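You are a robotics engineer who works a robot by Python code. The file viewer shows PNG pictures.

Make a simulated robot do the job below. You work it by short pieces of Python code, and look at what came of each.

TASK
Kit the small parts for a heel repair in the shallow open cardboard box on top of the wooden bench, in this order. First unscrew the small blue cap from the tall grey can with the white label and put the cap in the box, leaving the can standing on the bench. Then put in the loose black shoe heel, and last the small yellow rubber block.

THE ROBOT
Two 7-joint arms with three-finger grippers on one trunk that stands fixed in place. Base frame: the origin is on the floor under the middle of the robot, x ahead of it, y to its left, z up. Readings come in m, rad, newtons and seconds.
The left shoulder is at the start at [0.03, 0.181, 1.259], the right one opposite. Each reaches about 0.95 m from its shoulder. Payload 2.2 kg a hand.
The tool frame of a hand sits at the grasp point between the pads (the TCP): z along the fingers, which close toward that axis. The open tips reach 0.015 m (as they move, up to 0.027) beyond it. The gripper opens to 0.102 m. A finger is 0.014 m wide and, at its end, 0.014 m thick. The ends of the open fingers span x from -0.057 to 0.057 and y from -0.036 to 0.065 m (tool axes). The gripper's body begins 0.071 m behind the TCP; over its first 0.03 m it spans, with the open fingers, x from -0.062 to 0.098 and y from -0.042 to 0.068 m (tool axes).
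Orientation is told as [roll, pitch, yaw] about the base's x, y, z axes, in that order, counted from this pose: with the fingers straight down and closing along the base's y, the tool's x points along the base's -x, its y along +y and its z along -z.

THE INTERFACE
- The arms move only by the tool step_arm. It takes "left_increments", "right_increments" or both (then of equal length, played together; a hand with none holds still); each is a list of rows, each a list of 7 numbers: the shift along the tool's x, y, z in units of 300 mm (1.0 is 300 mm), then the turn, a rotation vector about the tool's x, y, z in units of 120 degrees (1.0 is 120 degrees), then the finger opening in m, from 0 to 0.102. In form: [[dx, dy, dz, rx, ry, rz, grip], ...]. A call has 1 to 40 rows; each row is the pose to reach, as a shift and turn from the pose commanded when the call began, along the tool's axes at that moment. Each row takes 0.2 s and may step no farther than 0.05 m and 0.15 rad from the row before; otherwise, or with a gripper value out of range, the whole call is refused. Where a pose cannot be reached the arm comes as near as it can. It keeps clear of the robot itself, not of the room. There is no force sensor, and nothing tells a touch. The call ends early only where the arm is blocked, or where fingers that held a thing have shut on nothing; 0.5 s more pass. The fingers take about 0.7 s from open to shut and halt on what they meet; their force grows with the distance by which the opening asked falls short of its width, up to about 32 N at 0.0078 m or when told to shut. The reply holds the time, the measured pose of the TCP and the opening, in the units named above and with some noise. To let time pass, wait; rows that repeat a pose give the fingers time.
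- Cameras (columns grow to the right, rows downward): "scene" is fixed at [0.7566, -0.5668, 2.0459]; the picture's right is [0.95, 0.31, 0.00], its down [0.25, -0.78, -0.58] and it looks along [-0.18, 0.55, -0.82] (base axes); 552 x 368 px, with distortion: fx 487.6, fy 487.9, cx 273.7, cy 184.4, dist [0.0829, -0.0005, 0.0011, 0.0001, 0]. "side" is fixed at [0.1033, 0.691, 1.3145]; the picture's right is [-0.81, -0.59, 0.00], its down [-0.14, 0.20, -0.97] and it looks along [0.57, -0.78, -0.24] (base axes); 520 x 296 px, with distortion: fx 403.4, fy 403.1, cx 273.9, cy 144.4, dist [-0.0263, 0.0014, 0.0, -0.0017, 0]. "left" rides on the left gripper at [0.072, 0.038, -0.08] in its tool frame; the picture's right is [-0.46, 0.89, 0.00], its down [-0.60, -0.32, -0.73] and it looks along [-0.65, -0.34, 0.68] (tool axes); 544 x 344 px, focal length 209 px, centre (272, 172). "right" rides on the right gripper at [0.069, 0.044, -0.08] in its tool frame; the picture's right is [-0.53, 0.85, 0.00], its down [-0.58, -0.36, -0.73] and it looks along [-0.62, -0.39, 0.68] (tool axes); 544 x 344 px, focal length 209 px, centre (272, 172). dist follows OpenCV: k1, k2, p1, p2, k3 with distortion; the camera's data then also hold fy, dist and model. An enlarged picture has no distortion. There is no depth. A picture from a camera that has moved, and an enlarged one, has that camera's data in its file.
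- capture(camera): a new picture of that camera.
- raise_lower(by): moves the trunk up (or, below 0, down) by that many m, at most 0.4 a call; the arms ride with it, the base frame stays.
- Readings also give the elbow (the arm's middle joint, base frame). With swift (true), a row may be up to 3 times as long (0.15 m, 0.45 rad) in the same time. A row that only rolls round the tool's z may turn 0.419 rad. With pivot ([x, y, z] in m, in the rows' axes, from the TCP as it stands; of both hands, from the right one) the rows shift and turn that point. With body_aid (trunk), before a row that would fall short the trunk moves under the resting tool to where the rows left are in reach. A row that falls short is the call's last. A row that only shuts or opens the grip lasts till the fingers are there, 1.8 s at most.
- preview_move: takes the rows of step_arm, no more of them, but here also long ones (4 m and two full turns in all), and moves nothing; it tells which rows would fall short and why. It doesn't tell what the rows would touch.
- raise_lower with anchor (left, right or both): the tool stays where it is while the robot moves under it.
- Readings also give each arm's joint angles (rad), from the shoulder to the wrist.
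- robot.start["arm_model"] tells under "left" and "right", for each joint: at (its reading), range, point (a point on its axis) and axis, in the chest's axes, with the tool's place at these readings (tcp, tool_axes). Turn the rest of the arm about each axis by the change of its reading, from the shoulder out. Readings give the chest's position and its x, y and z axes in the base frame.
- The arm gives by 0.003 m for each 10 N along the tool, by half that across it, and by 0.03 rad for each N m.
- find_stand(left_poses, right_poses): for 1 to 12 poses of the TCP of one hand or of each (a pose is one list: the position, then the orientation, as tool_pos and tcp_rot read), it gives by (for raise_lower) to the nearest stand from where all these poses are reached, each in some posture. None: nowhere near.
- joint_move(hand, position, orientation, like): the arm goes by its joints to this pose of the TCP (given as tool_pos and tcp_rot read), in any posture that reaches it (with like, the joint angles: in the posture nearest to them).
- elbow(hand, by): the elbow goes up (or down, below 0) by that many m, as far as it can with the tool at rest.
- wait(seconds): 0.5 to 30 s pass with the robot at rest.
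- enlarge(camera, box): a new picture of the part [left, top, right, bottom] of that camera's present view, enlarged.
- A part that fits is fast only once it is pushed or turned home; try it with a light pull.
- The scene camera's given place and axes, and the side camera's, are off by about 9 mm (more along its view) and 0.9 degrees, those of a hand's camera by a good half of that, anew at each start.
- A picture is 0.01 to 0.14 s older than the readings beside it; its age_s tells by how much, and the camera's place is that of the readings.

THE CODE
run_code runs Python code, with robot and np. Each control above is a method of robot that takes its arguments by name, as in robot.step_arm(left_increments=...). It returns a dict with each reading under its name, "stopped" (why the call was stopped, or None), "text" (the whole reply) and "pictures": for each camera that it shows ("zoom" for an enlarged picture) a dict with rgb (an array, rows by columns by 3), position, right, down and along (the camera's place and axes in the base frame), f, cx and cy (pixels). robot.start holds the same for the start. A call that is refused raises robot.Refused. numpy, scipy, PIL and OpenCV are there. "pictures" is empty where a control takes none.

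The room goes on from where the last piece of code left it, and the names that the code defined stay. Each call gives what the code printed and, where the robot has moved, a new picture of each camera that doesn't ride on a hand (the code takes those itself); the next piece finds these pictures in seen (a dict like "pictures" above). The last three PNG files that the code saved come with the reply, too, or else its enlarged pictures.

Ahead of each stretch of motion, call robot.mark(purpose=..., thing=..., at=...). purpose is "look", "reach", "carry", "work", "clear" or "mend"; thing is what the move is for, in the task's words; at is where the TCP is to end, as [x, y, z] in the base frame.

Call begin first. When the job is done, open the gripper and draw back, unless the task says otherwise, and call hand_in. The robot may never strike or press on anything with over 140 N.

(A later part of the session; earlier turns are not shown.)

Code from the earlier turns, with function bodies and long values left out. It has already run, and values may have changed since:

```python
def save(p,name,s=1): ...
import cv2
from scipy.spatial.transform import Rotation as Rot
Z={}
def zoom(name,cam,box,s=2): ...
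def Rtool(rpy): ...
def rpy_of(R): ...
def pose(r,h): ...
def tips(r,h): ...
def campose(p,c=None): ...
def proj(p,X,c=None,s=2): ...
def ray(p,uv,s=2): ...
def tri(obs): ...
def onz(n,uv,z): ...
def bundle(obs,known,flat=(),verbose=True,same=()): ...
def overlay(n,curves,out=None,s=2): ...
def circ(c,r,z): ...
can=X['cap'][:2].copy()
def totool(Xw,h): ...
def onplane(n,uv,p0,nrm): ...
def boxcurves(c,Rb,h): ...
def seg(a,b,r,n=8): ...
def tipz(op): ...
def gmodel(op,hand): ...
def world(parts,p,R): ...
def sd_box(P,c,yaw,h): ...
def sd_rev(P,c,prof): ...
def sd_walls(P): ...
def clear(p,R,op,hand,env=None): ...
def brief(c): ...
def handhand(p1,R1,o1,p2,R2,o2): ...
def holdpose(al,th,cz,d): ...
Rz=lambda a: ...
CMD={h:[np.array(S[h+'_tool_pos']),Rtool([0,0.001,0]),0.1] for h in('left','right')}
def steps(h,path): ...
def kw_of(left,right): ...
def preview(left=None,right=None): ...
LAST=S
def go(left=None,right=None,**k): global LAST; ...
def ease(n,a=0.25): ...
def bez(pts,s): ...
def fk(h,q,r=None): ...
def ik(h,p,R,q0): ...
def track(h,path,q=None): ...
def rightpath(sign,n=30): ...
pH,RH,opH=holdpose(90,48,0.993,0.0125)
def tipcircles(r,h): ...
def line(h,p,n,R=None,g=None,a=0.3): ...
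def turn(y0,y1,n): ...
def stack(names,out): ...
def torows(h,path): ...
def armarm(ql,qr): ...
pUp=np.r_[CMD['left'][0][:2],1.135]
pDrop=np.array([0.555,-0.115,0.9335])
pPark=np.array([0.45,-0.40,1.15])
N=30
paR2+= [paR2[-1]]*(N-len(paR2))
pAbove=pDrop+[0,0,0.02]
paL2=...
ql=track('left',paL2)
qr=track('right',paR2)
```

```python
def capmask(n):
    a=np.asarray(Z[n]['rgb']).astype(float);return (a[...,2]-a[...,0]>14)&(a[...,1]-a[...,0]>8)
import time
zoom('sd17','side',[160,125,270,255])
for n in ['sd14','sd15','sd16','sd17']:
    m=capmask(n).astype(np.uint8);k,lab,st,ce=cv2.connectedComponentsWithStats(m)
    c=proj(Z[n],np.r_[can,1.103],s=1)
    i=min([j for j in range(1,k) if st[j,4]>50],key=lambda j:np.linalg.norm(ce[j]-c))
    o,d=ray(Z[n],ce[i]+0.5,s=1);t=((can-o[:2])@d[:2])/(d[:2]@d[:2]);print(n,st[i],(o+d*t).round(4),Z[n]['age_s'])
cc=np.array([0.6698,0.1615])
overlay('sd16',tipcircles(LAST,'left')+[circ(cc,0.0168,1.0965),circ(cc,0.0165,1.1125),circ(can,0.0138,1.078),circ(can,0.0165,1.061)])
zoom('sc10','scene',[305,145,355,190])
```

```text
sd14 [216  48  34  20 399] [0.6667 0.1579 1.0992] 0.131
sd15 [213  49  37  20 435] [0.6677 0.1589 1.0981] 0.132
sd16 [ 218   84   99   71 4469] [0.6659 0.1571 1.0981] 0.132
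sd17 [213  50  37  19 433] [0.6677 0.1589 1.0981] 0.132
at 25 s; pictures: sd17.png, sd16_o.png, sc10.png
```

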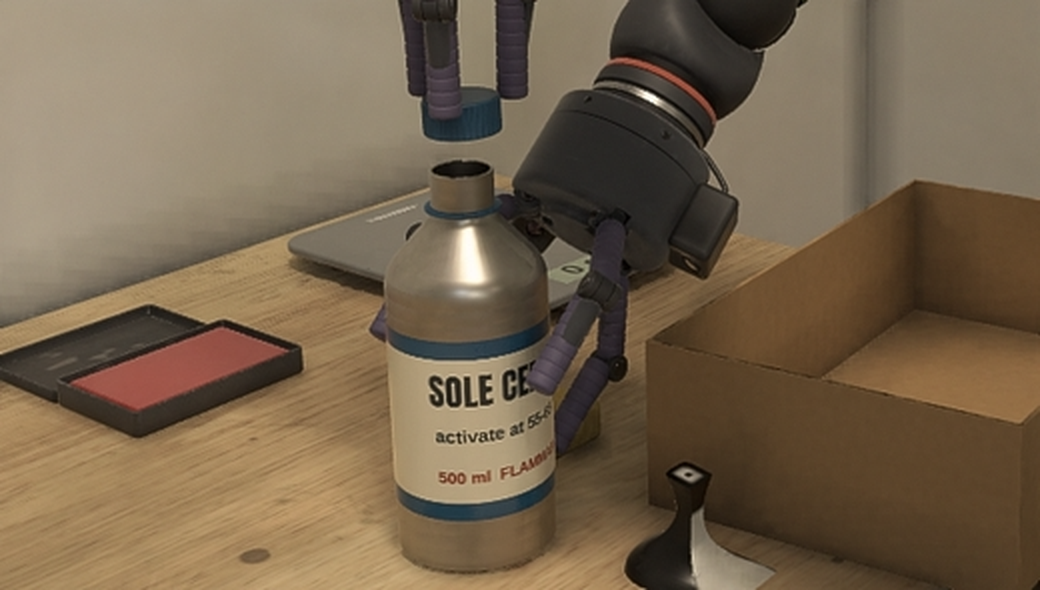

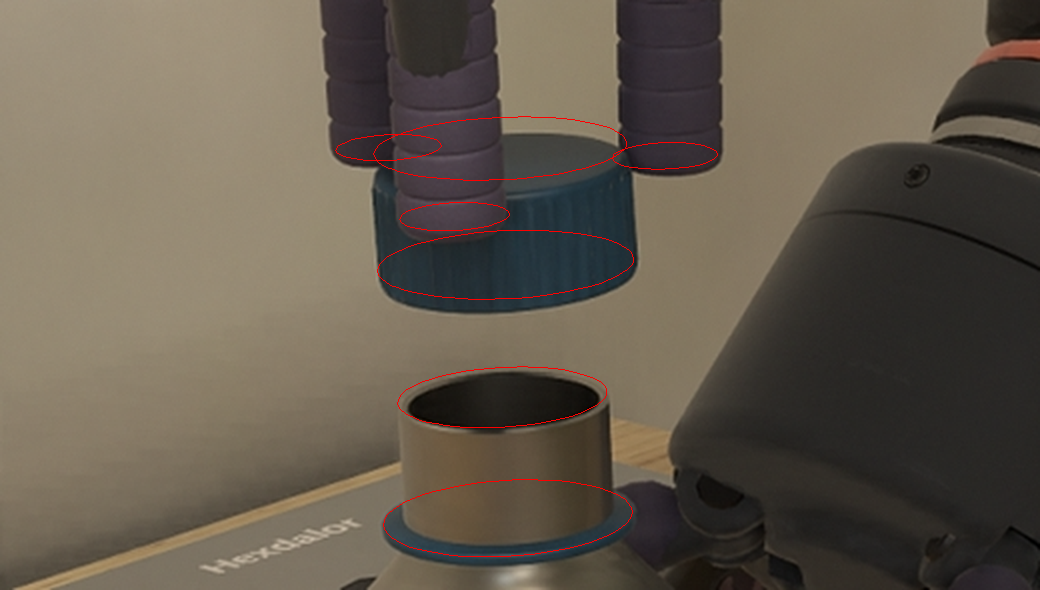

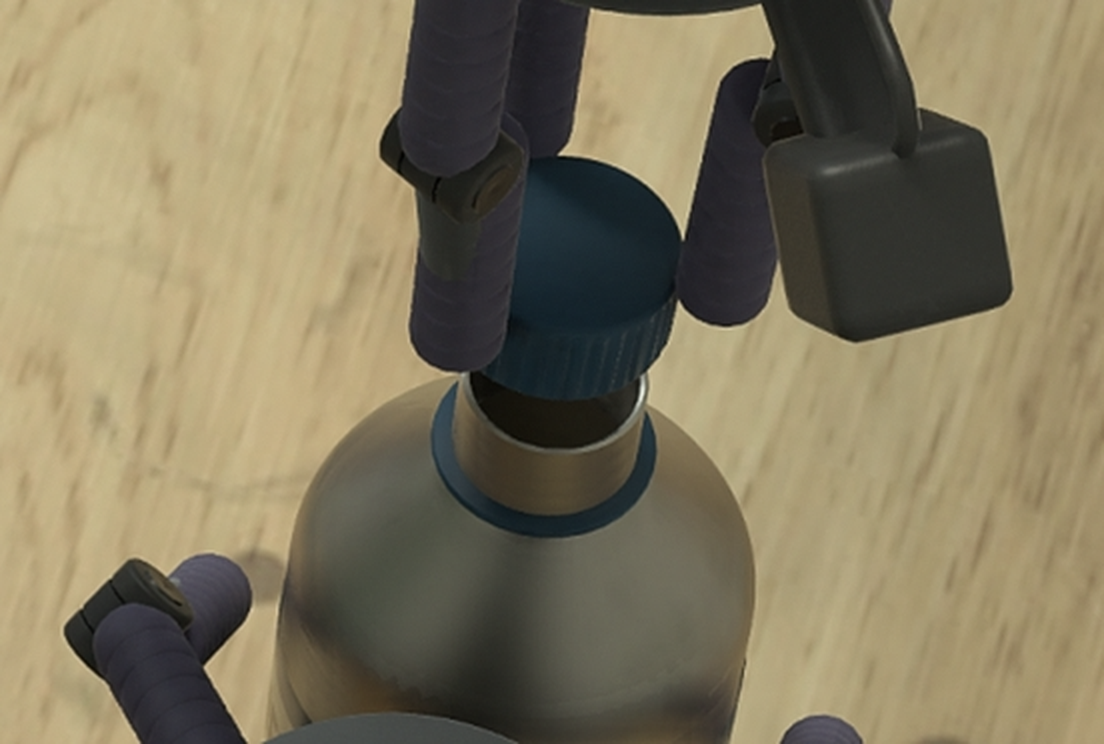

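```python
t=np.r_[CMD['left'][0][:2]+[0.0004,0.0005],1.1118]
robot.mark(purpose='mend',thing='small blue cap',at=[float(v) for v in t])
r=go(left=line('left',t,3))
zoom('sd18','side',[178,140,228,180]);zoom('l9','left',[215,90,345,210])
```

```text
t: 25.6
left_tool_pos: [0.6704, 0.1605, 1.1131]
left_tcp_rot: [-0.001, 0.0, 2.615]
left_opening: 0.03
left_joint angles: [-0.077, 0.798, 0.202, 1.051, -0.386, 1.143, 2.862]
left_elbow: [0.3431, 0.2257, 1.4547]
right_tool_pos: [0.671, 0.1399, 0.9784]
right_tcp_rot: [-0.833, -0.003, -3.144]
right_opening: 0.0992
right_joint angles: [-0.155, 1.299, 0.082, 0.969, 0.668, 0.831, 2.827]
right_elbow: [0.3991, -0.1471, 1.3248]
left joints allow a turn about the tool's z of: [5.76, -0.175]
trunk travel left (down, up): [-0.343, 0.197]
chest position: [0.0058, 0.0012, 1.2561]
chest axes: [[1.0, 0.0, -0.0045], [0.0, 1.0, -0.0006], [0.0045, 0.0006, 1.0]]
stopped None
left err mm [-1.  -1.7  1.3] rot [ 0.001 -0.001 -0.003]
right err mm [ 0.2 -0.3 -1.1] rot [-0.005  0.003 -0.002]
at 26 s; pictures: scene, side, sd18.png, l9.png
```

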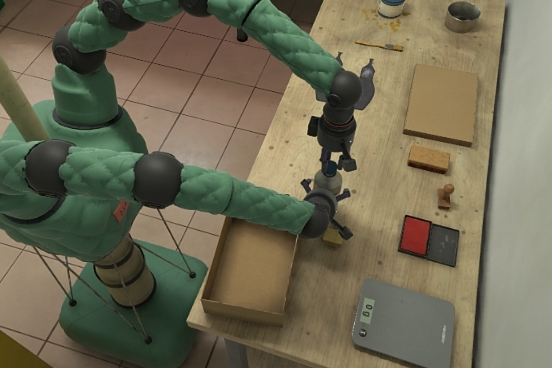

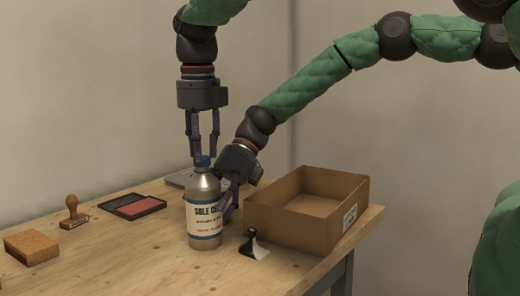

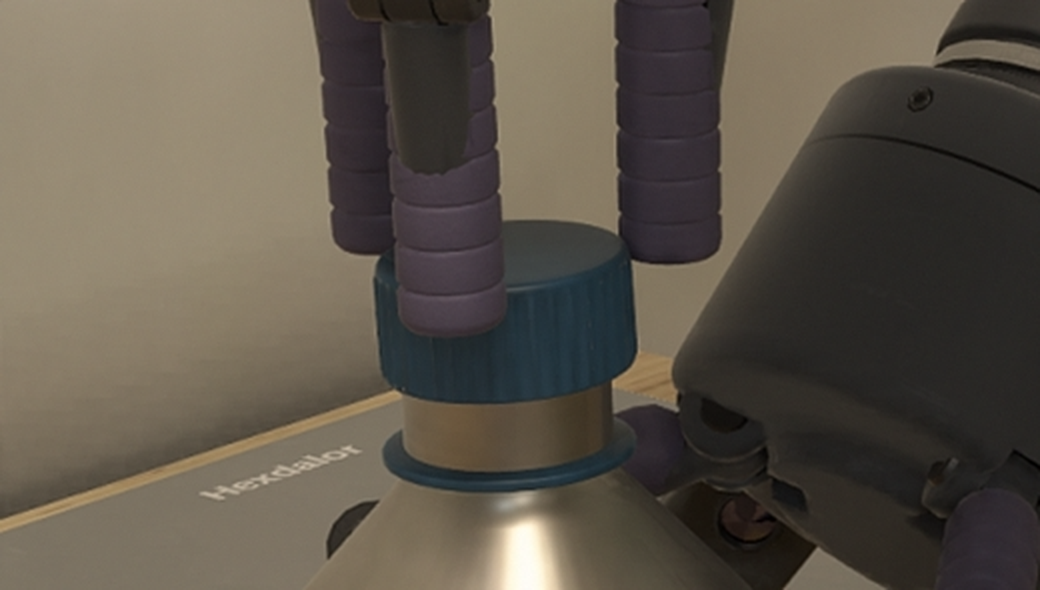

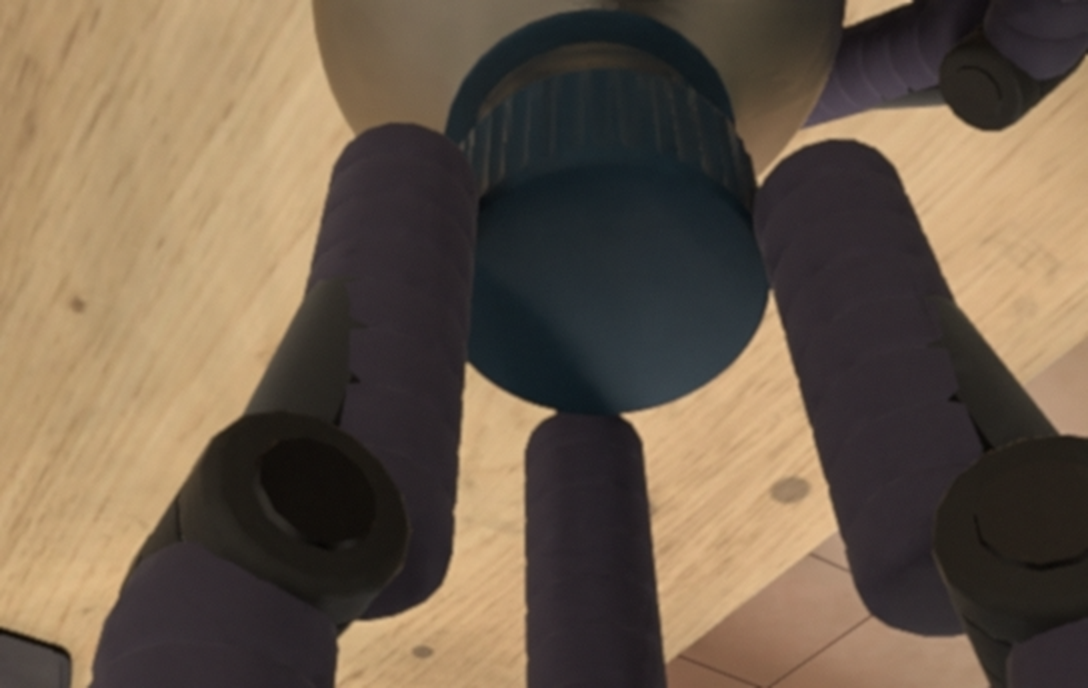

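```python
t0=CMD['left'][0].copy();t=np.r_[t0[:2],1.0925]
robot.mark(purpose='mend',thing='small blue cap',at=[float(v) for v in t])
paL=[(t0,Rz(150),0.044)]+line('left',t,9,R=Rz(100),g=0.044,a=0.2)
paR=[(pH,RH,0.088)]+[(pH,RH,0.074)]*9
print(steps('left',paL))
r=go(left=paL,right=paR)
zoom('sd19','side',[178,140,228,180]);zoom('l10','left',[215,90,345,210])
overlay('sd19',tipcircles(LAST,'left')+[circ(can,0.0168,1.064),circ(can,0.0165,1.08)])
```

```text
(np.float64(0.0026167871784230634), 0.1183200831281155)
t: 28.5
left_tool_pos: [0.6699, 0.1626, 1.093]
left_tcp_rot: [-0.002, 0.002, 1.749]
left_opening: 0.0418
left_joint angles: [-0.066, 0.819, 0.199, 1.072, -0.394, 1.101, 2.002]
left_elbow: [0.3458, 0.2276, 1.4461]
right_tool_pos: [0.671, 0.1394, 0.9789]
right_tcp_rot: [-0.837, 0.0, -3.143]
right_opening: 0.0804
right_joint angles: [-0.154, 1.295, 0.084, 0.972, 0.677, 0.831, 2.817]
right_elbow: [0.3977, -0.1439, 1.3248]
left joints allow a turn about the tool's z of: [4.887, -1.047]
right joints allow a turn about the tool's z of: [0.175, -5.934]
trunk travel left (down, up): [-0.343, 0.197]
chest position: [0.0059, 0.0011, 1.2561]
chest axes: [[1.0, 0.0, -0.0045], [0.0, 1.0, -0.0006], [0.0045, 0.0006, 1.0]]
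stopped None
left err mm [-1.5  0.4  0.5] rot [-0.002 -0.002  0.004]
right err mm [ 0.2 -0.8 -0.6] rot [-0.001  0.    -0.001]
at 29 s; pictures: scene, side, sd19.png, l10.png, sd19_o.png
```

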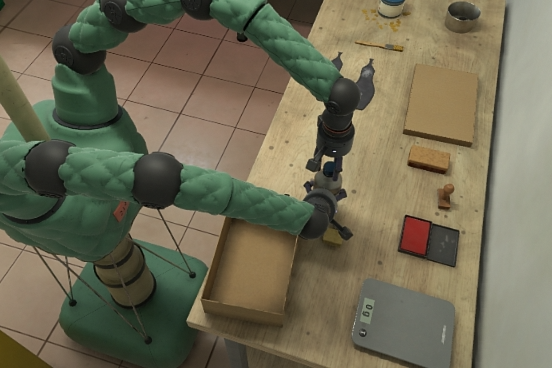

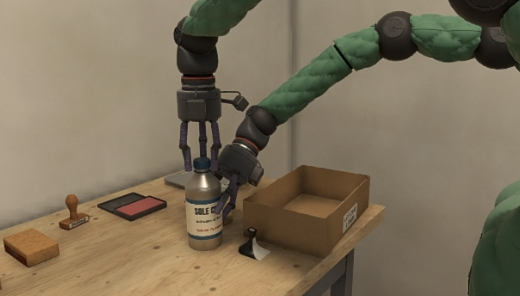

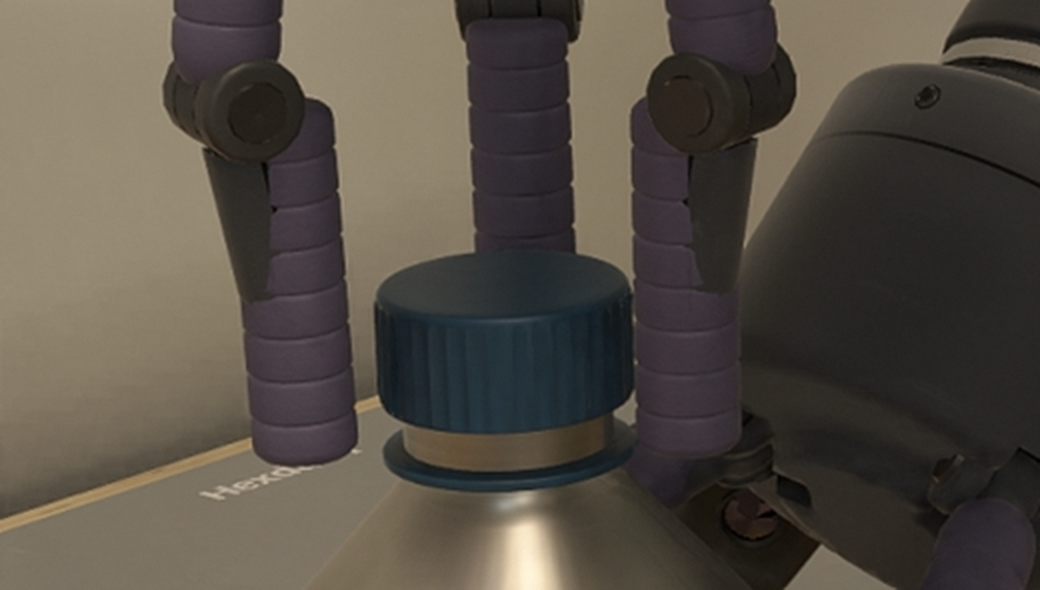

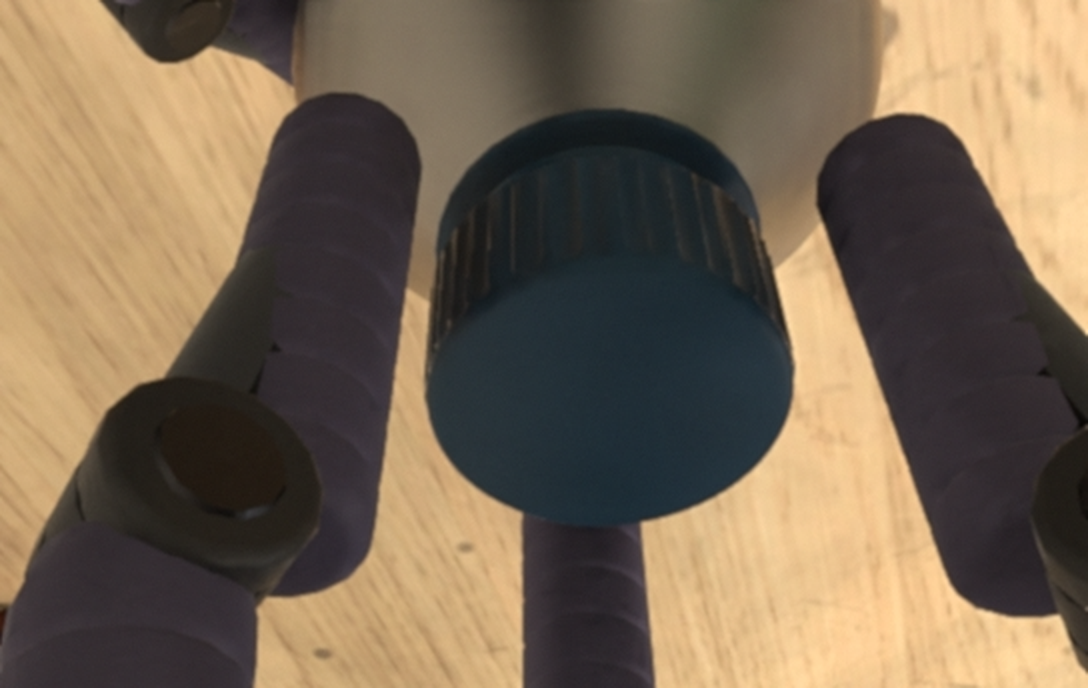

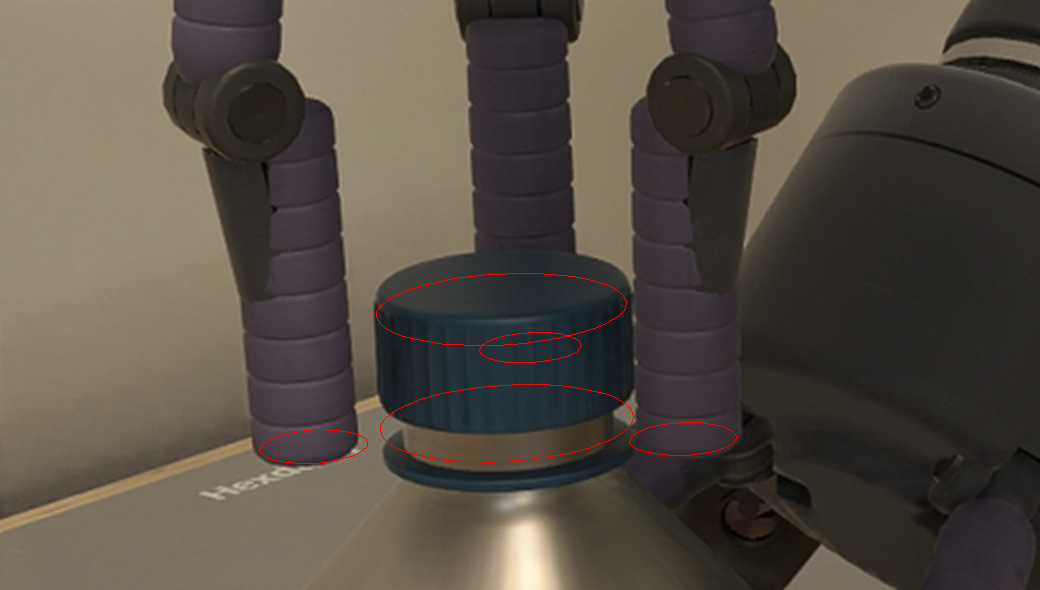

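```python
G=0.029
t0=CMD['left'][0]+[0,-0.0003,-0.001];t=t0+[0,0,0.016]
robot.mark(purpose='mend',thing='small blue cap',at=[float(v) for v in t])
paL=[(t0,Rz(100),0.036),(t0,Rz(100),G)]+[(t0+(t-t0)*s**1.7,Rz(100+30*s),G) for s in np.arange(1,11)/10]
r=go(left=paL)
zoom('sd20','side',[178,140,228,180]);zoom('l11','left',[215,90,345,210])
```

```text
t: 31.9
left_tool_pos: [0.6701, 0.1619, 1.1089]
left_tcp_rot: [0.003, 0.001, 2.267]
left_opening: 0.0303
left_joint angles: [-0.073, 0.798, 0.209, 1.051, -0.386, 1.136, 2.515]
left_elbow: [0.3424, 0.2257, 1.4549]
right_tool_pos: [0.6708, 0.1395, 0.9789]
right_tcp_rot: [-0.837, -0.001, -3.143]
right_opening: 0.0804
right_joint angles: [-0.154, 1.295, 0.084, 0.972, 0.677, 0.833, 2.819]
right_elbow: [0.3963, -0.1442, 1.3235]
left joints allow a turn about the tool's z of: [5.411, -0.524]
trunk travel left (down, up): [-0.343, 0.197]
chest position: [0.0057, 0.0012, 1.2561]
chest axes: [[1.0, 0.0, -0.0044], [0.0, 1.0, -0.0006], [0.0044, 0.0006, 1.0]]
stopped None
left err mm [-1.3  0.   1.4] rot [-0.003  0.002 -0.002]
right err mm [-0.  -0.7 -0.6] rot [-0.001  0.001 -0.001]
at 32 s; pictures: scene, side, sd20.png, l11.png
```

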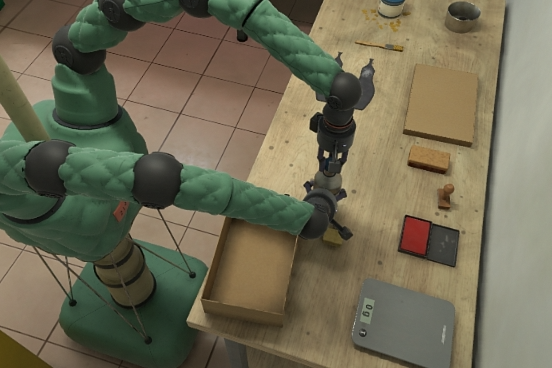

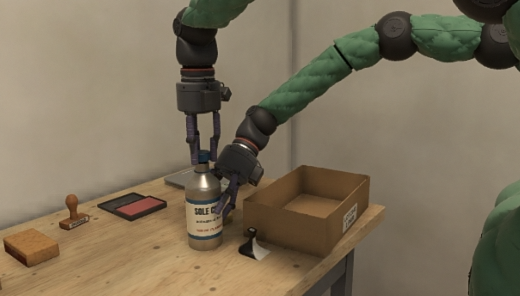

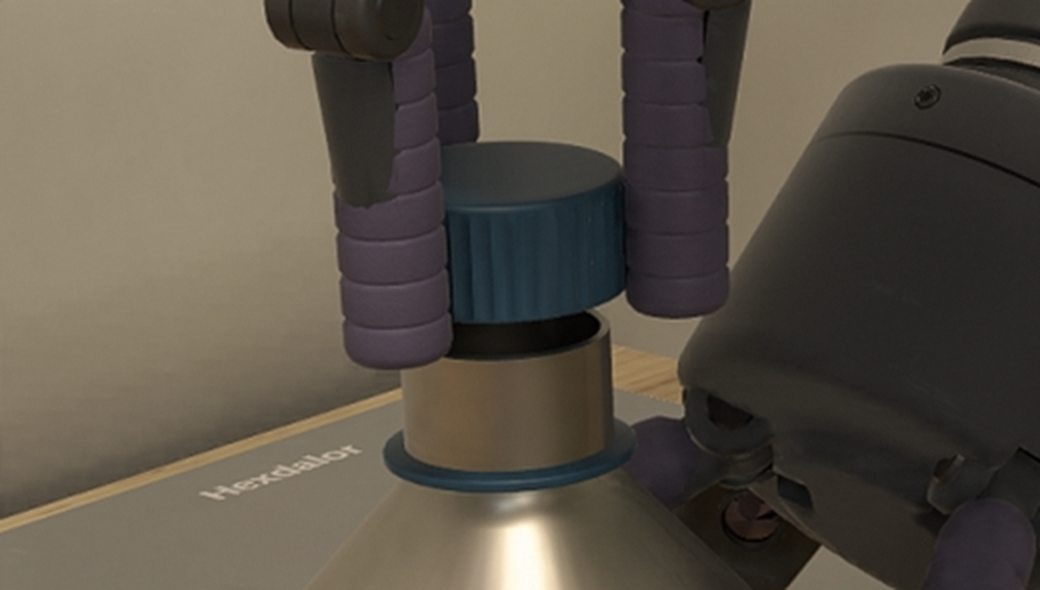

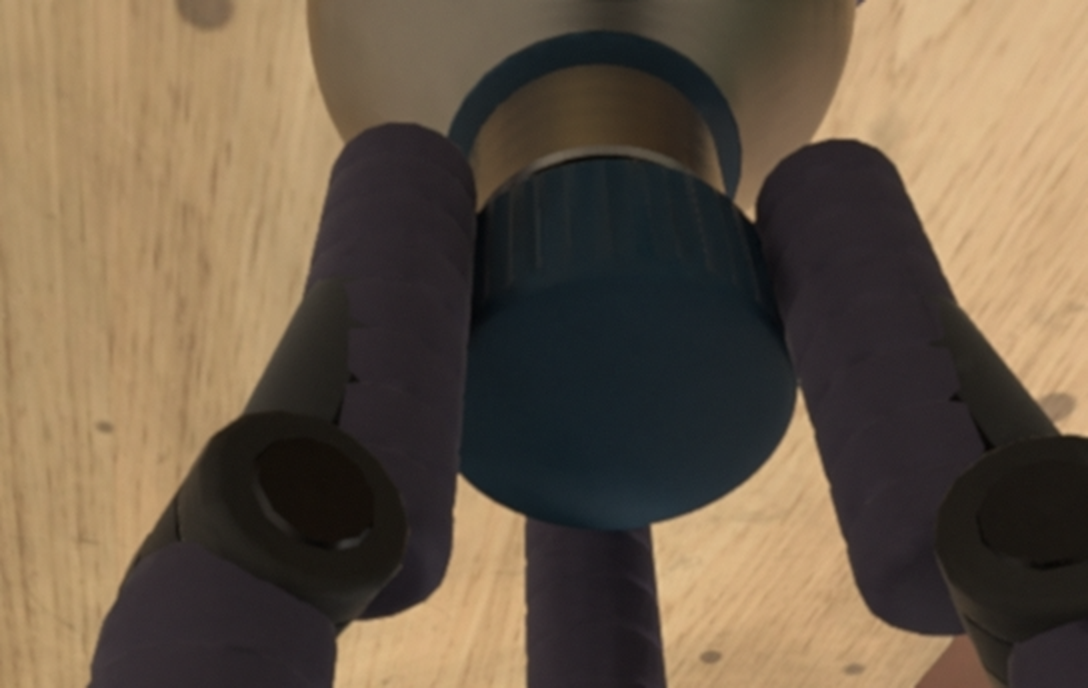

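```python
pUp=np.r_[CMD['left'][0][:2],1.135]
robot.mark(purpose='carry',thing='small blue cap',at=[float(v) for v in pUp])
r=go(left=line('left',pUp,4),right=[(pH,RH,0.102)]*4)
zoom('sd21','side',[160,125,270,255]);zoom('l12','left',[215,90,345,210])
```

```text
t: 33.2
left_tool_pos: [0.6707, 0.161, 1.1336]
left_tcp_rot: [0.003, 0.001, 2.269]
left_opening: 0.0303
left_joint angles: [-0.087, 0.782, 0.188, 1.038, -0.375, 1.185, 2.508]
left_elbow: [0.3363, 0.2268, 1.4638]
right_tool_pos: [0.6714, 0.1399, 0.9779]
right_tcp_rot: [-0.837, -0.005, -3.141]
right_opening: 0.0999
right_joint angles: [-0.154, 1.3, 0.082, 0.967, 0.674, 0.834, 2.822]
right_elbow: [0.3967, -0.1434, 1.324]
left joints allow a turn about the tool's z of: [5.411, -0.524]
right joints allow a turn about the tool's z of: [0.175, -5.934]
trunk travel left (down, up): [-0.343, 0.197]
chest position: [0.0058, 0.0012, 1.2561]
chest axes: [[1.0, 0.0, -0.0045], [0.0, 1.0, -0.0006], [0.0045, 0.0006, 1.0]]
stopped None
left err mm [-0.7 -0.9 -1.4] rot [-0.003  0.002  0.   ]
right err mm [ 0.6 -0.3 -1.6] rot [-0.001  0.005  0.001]
at 33 s; pictures: scene, side, sd21.png, l12.png
```

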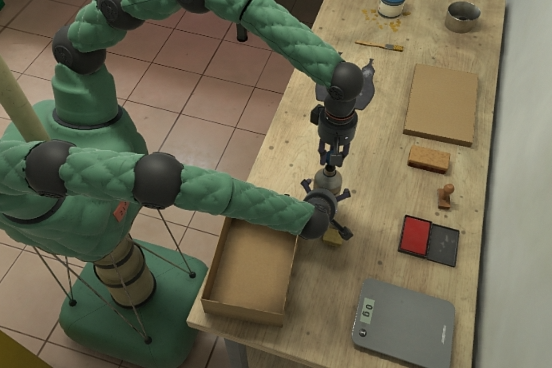

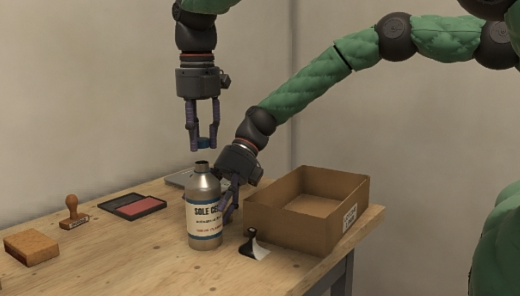

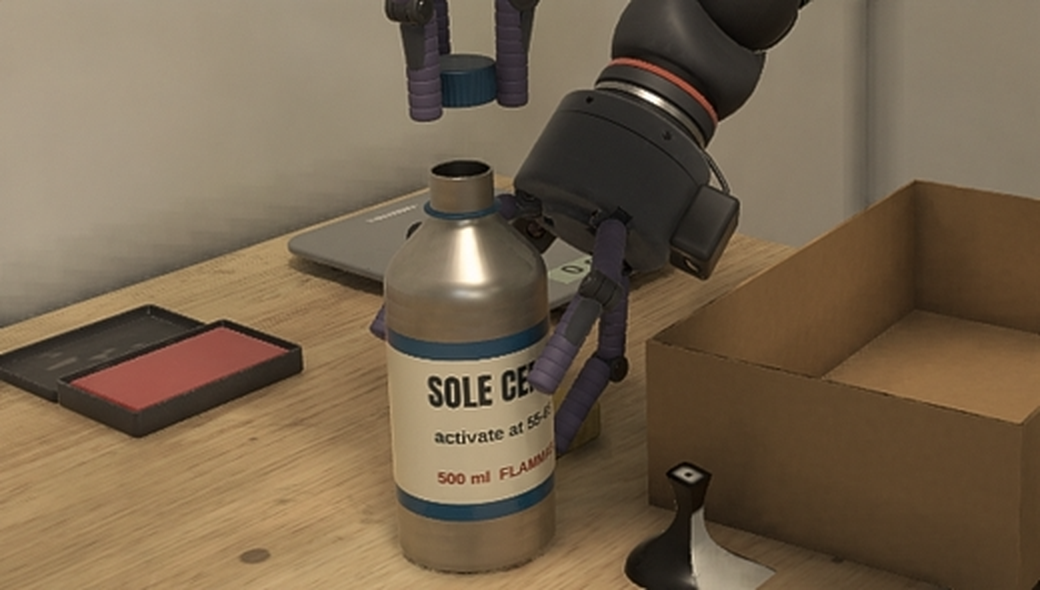

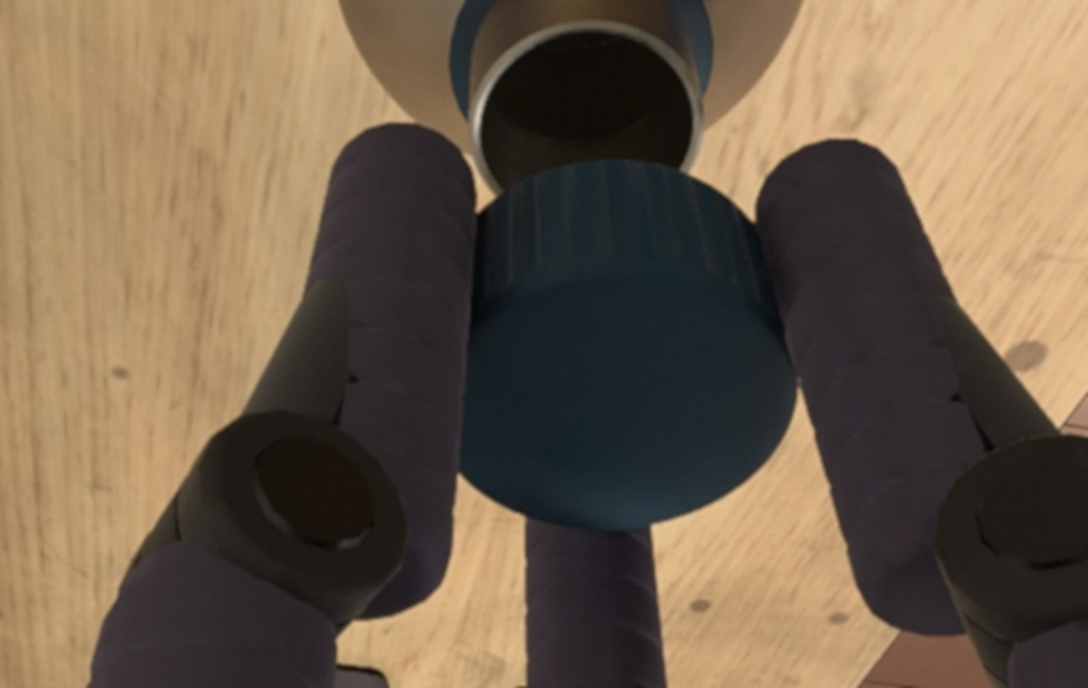

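```python
N=32
pDrop=np.array([0.555,-0.115,0.932])
paR2=[(bez([pH,pH-0.11*RH[:,2]+[0,-0.015,0],pH-0.16*RH[:,2]+[0,-0.02,0.01],[0.62,-0.25,1.15],pPark],s),Rot.from_euler('x',48*(1-s**2),degrees=True).as_matrix()@Rz(-180+15*s**2),0.102) for s in ease(24,0.3)]
paR2+= [paR2[-1]]*(N-len(paR2))
paL2=[(bez([pUp,pUp+[-0.02,0,0.025],[0.56,0.02,1.15],[0.555,-0.115,1.08],pDrop],s),Rz(130-34*min(1,s*1.15)),G) for s in ease(N,0.35)]
ql=track('left',paL2);qr=track('right',paR2)
m1=min(armarm(a,b) for a,b in zip(ql,qr));m2=min(handhand(*a,*b) for a,b in zip(paL2,paR2))
def minclear(path,h,env): 
    out={}
    for i,f in enumerate(path):
        for e,(k,v) in brief(clear(*f,h,env)).items():
            if e not in out or v<out[e][1]: out[e]=(k,v,i)
    return out
print(m1,m2,ql[:,6].max(),qr[:,6].max(),steps('left',paL2),steps('right',paR2),minclear(paL2,'left',None),minclear(paR2,'right',None))
r=preview(left=paL2,right=paR2)
if 'every row' in r['text'] and m1>0.05 and m2>0.04:
    robot.mark(purpose='carry',thing='small blue cap',at=[float(v) for v in pDrop])
    r=go(left=paL2,right=paR2)
    zoom('l13','left',[190,70,370,210]);zoom('sc11','scene',[190,170,370,330])
```

```text
0.09020974626991127 0.05656198432194632 2.5000227090484977 2.8541847477933717 (np.float64(0.02218911341447293), 0.03117246988945286) (np.float64(0.04644343962060982), 0.07738303133336409) {'bench': ('f1', 4.7, 31), 'box': ('cam', 16.5, 31), 'can': ('f1', 28.1, 0), 'block': ('k3', 180.4, 31), 'heel': ('f3', 162.8, 15)} {'bench': ('f1', 24.7, 0), 'box': ('sbox', 18.5, 0), 'can': ('f2', 7.2, 0), 'block': ('f1', 23.3, 1), 'heel': ('f1', 59.1, 0)}
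every row is in reach
t: 41.0
left_tool_pos: [0.5538, -0.1144, 0.9314]
left_tcp_rot: [0.001, -0.001, 1.676]
left_opening: 0.0299
left_joint angles: [-0.438, 1.038, 0.429, 1.086, -0.452, 0.792, 2.464]
left_elbow: [0.3484, 0.0666, 1.3816]
right_tool_pos: [0.4496, -0.4005, 1.1485]
right_tcp_rot: [-0.003, 0.0, -2.877]
right_opening: 0.0999
right_joint angles: [0.374, 0.202, 0.141, 1.806, -0.415, 0.902, 2.747]
right_elbow: [0.1596, -0.3478, 1.5701]
left joints allow a turn about the tool's z of: [5.411, -0.524]
right joints allow a turn about the tool's z of: [0.175, -5.76]
trunk travel left (down, up): [-0.343, 0.197]
chest position: [0.0029, -0.0019, 1.2574]
chest axes: [[1.0, 0.0, -0.0033], [0.0, 1.0, 0.0018], [0.0033, -0.0018, 1.0]]
stopped None
left err mm [-1.2  0.6 -0.6] rot [0.001 0.001 0.   ]
right err mm [-0.4 -0.5 -1.5] rot [0.003 0.001 0.003]
at 41 s; pictures: scene, side, l13.png, sc11.png
```

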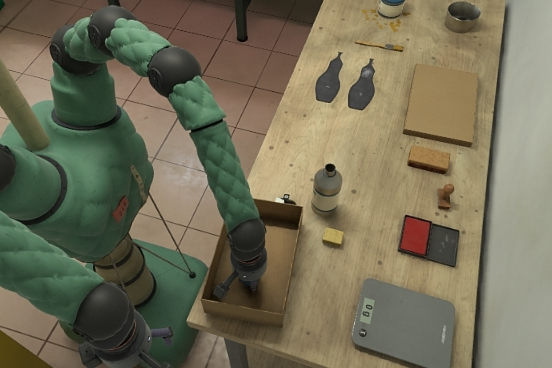

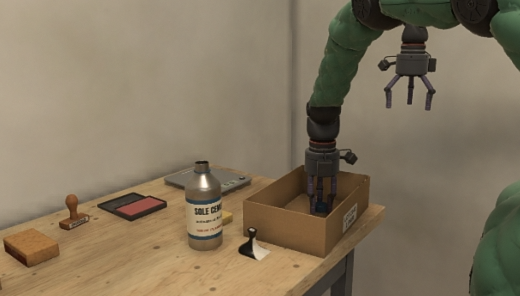

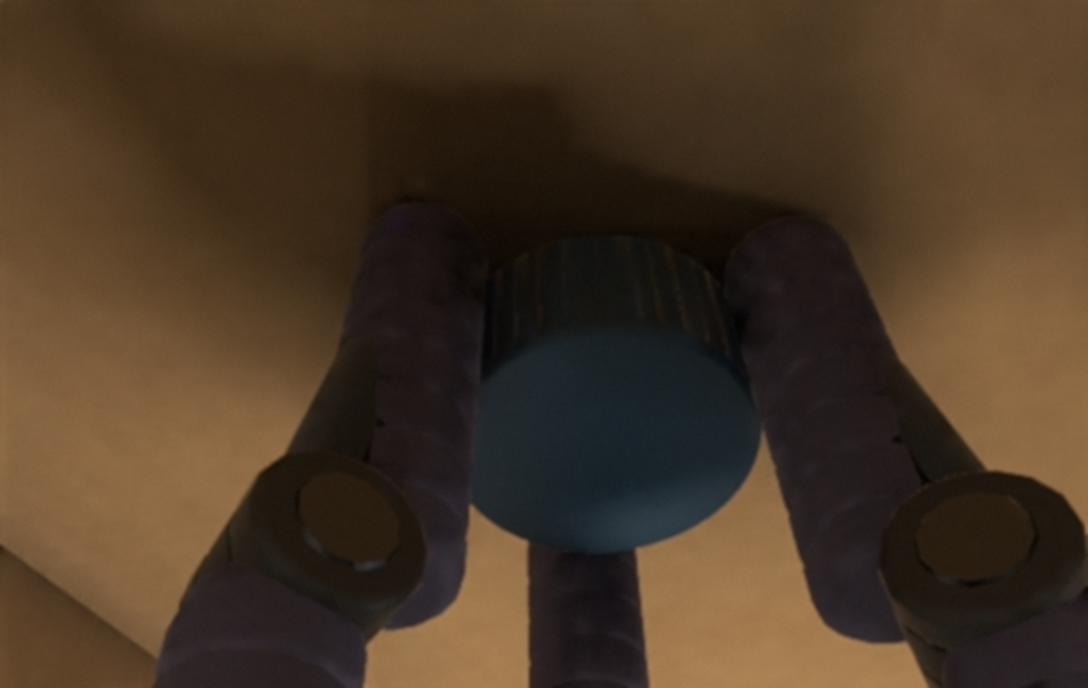

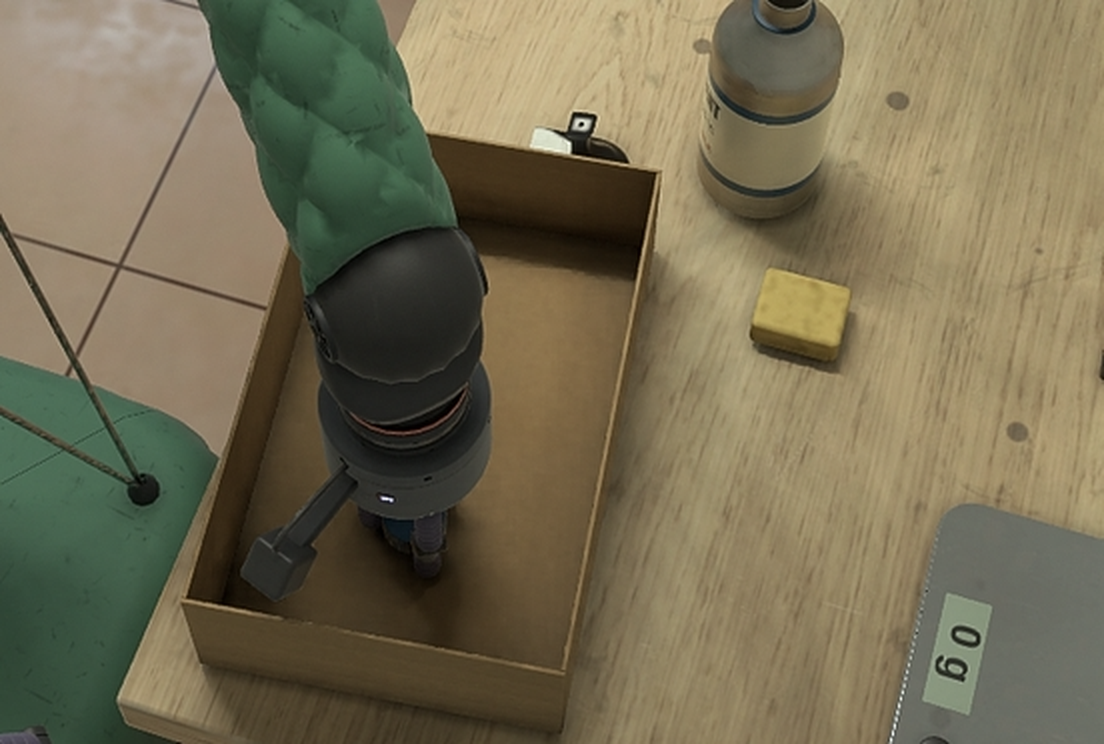

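```python
pHeel=np.array([0.5733,0.1301,0.9495])+[0.001,0,0]
YH=93.5
print(brief(clear(pHeel,Rz(YH),0.035,'left')))
pA=pHeel+[0,0.002,0.075]
paL=[(bez([pDrop,pDrop+[0,0,0.11],pDrop+[0,0.03,0.15],pA+[0,-0.03,0.06],pA],s),Rz(96+(YH-96)*s),0.052 if s<0.3 else 0.037) for s in ease(18,0.3)]
print(steps('left',paL),minclear(paL,'left',None))
robot.mark(purpose='clear',thing='small blue cap',at=[float(v) for v in pDrop])
r=go(left=[(pDrop,Rz(96),0.052)])
robot.mark(purpose='reach',thing='loose black shoe heel',at=[float(v) for v in pHeel])
r=go(left=paL)
zoom('l14','left',[190,30,370,190]);zoom('sc12','scene',[190,150,370,330]);zoom('sd22','side',[215,170,295,270])
def tipc(p,R,op):
    return tipcircles({'left_tool_pos':p,'left_tcp_rot':rpy_of(R),'left_opening':op},'left')
p,R=pose(r,'left')
cv=tipcircles(r,'left')+tipc(p-[0,0.002,p[2]-0.027-0.948],R,r['left_opening'])
overlay('sd22',cv);overlay('l14',cv);save(Z['sc12'],'c.png',2)
```

```text
{'bench': ('f1', 22.3), 'box': ('k2', 4.4), 'can': ('body', 23.9), 'block': ('f2', 100.8), 'heel': ('f1', 5.3)}
(np.float64(0.030181322351948574), 0.0033240762264165305) {'bench': ('f1', 10.7, 0), 'box': ('f2', 21.2, 17), 'can': ('k3', 37.5, 17), 'block': ('f2', 127.5, 17), 'heel': ('f2', 50.1, 17)}
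t: 42.0
left_tool_pos: [0.5537, -0.1149, 0.9318]
left_tcp_rot: [0.003, -0.002, 1.676]
left_opening: 0.05
left_joint angles: [-0.438, 1.04, 0.429, 1.084, -0.45, 0.796, 2.464]
left_elbow: [0.3484, 0.0666, 1.3816]
right_tool_pos: [0.4506, -0.401, 1.1498]
right_tcp_rot: [-0.003, 0.0, -2.877]
right_opening: 0.0999
right_joint angles: [0.374, 0.201, 0.141, 1.808, -0.417, 0.901, 2.749]
right_elbow: [0.1571, -0.3485, 1.5678]
left joints allow a turn about the tool's z of: [5.411, -0.524]
trunk travel left (down, up): [-0.343, 0.197]
chest position: [0.0029, -0.002, 1.2574]
chest axes: [[1.0, 0.0, -0.0032], [0.0, 1.0, 0.0018], [0.0032, -0.0018, 1.0]]
stopped None
left err mm [-1.3  0.1 -0.2] rot [0.002 0.003 0.   ]
right err mm [ 0.6 -1.  -0.2] rot [0.003 0.001 0.003]
t: 46.0
left_tool_pos: [0.5736, 0.1315, 1.0254]
left_tcp_rot: [0.003, -0.001, 1.632]
left_opening: 0.0351
left_joint angles: [-0.084, 0.625, 0.382, 1.424, -0.497, 0.805, 2.082]
left_elbow: [0.3161, 0.2337, 1.4758]
right_tool_pos: [0.4506, -0.4007, 1.1499]
right_tcp_rot: [-0.003, 0.0, -2.877]
right_opening: 0.0999
right_joint angles: [0.377, 0.202, 0.141, 1.806, -0.415, 0.899, 2.745]
right_elbow: [0.1571, -0.3485, 1.5678]
left joints allow a turn about the tool's z of: [5.061, -0.873]
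trunk travel left (down, up): [-0.343, 0.197]
chest position: [0.0051, -0.0012, 1.2577]
chest axes: [[1.0, 0.0, -0.0033], [0.0, 1.0, 0.0008], [0.0033, -0.0008, 1.0]]
stopped None
left err mm [-0.7 -0.6  0.9] rot [0.001 0.003 0.   ]
right err mm [ 0.6 -0.7 -0.1] rot [0.003 0.001 0.003]
at 46 s; pictures: scene, side, sd22_o.png, l14_o.png, c.png
```

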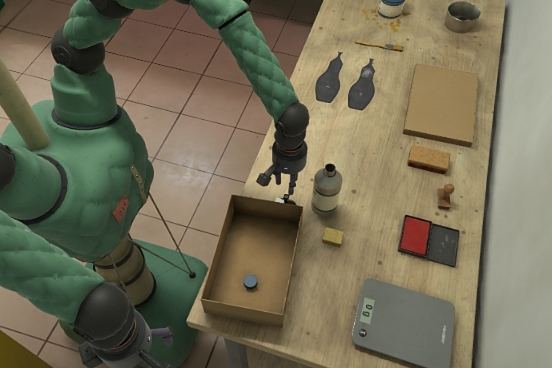

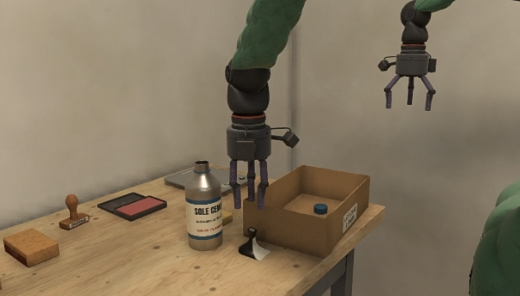

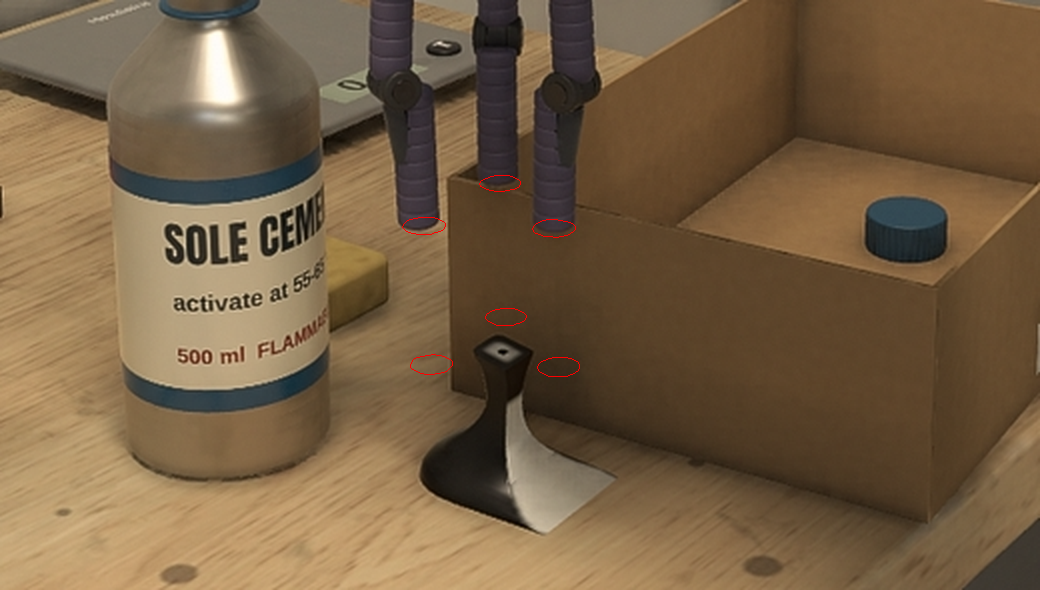

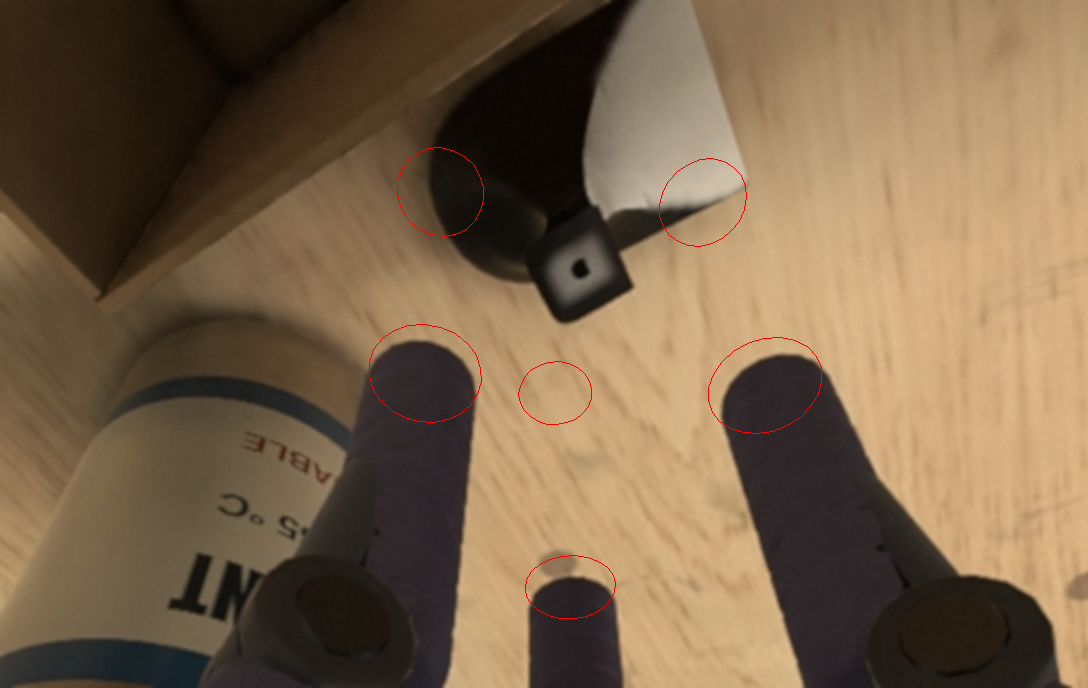

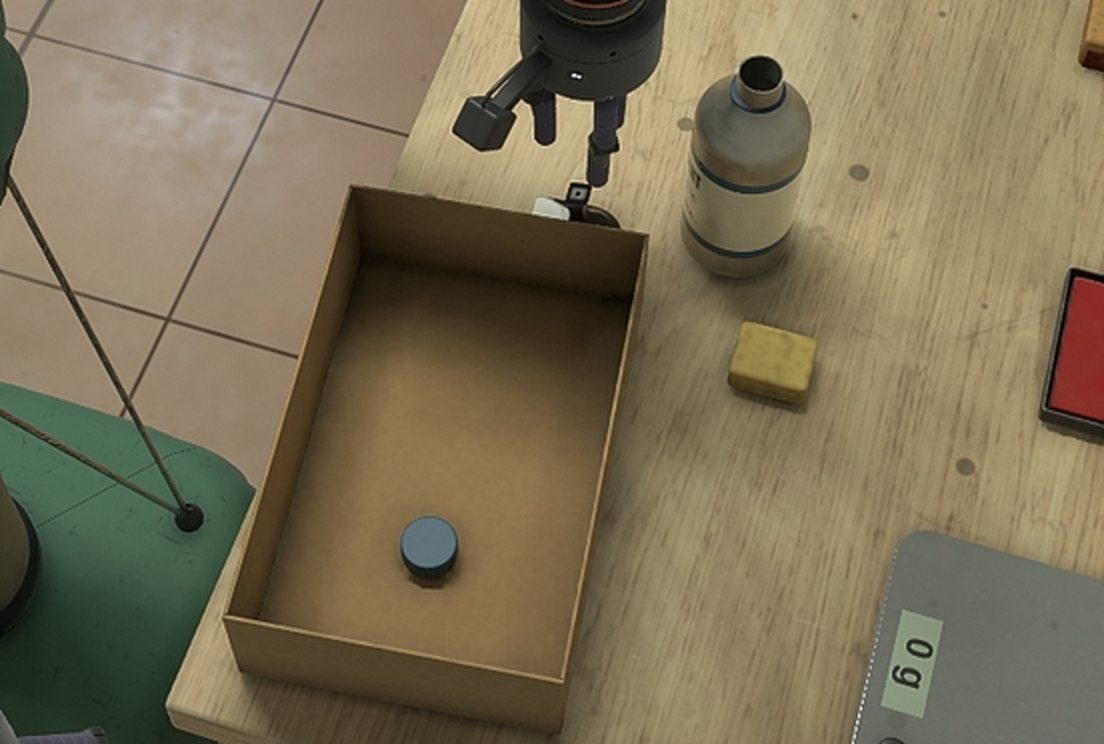

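```python
pHeel=np.array([0.5737,0.1303,0.9495])
GH=0.012
robot.mark(purpose='reach',thing='loose black shoe heel',at=[float(v) for v in pHeel])
r=go(left=line('left',pHeel,7,g=0.031)+[(pHeel,Rz(YH),0.031),(pHeel,Rz(YH),GH)])
zoom('l15','left',[190,60,370,220]);zoom('sd23','side',[220,205,290,268])
```

```text
t: 49.1
left_tool_pos: [0.573, 0.1309, 0.9495]
left_tcp_rot: [0.004, 0.002, 1.632]
left_opening: 0.0153
left_joint angles: [-0.037, 0.742, 0.436, 1.365, -0.562, 0.691, 2.122]
left_elbow: [0.3412, 0.2296, 1.4245]
right_tool_pos: [0.4506, -0.4008, 1.1499]
right_tcp_rot: [-0.003, 0.0, -2.877]
right_opening: 0.0999
right_joint angles: [0.377, 0.202, 0.141, 1.806, -0.415, 0.899, 2.745]
right_elbow: [0.1571, -0.3485, 1.5678]
left joints allow a turn about the tool's z of: [5.061, -0.873]
trunk travel left (down, up): [-0.343, 0.197]
chest position: [0.0051, -0.0013, 1.2577]
chest axes: [[1.0, 0.0, -0.0033], [0.0, 1.0, 0.0009], [0.0033, -0.0009, 1.0]]
stopped None
left err mm [-0.7  0.6  0. ] rot [-0.002  0.004  0.   ]
right err mm [ 0.6 -0.8 -0.1] rot [0.003 0.001 0.003]
at 49 s; pictures: scene, side, l15.png, sd23.png
```

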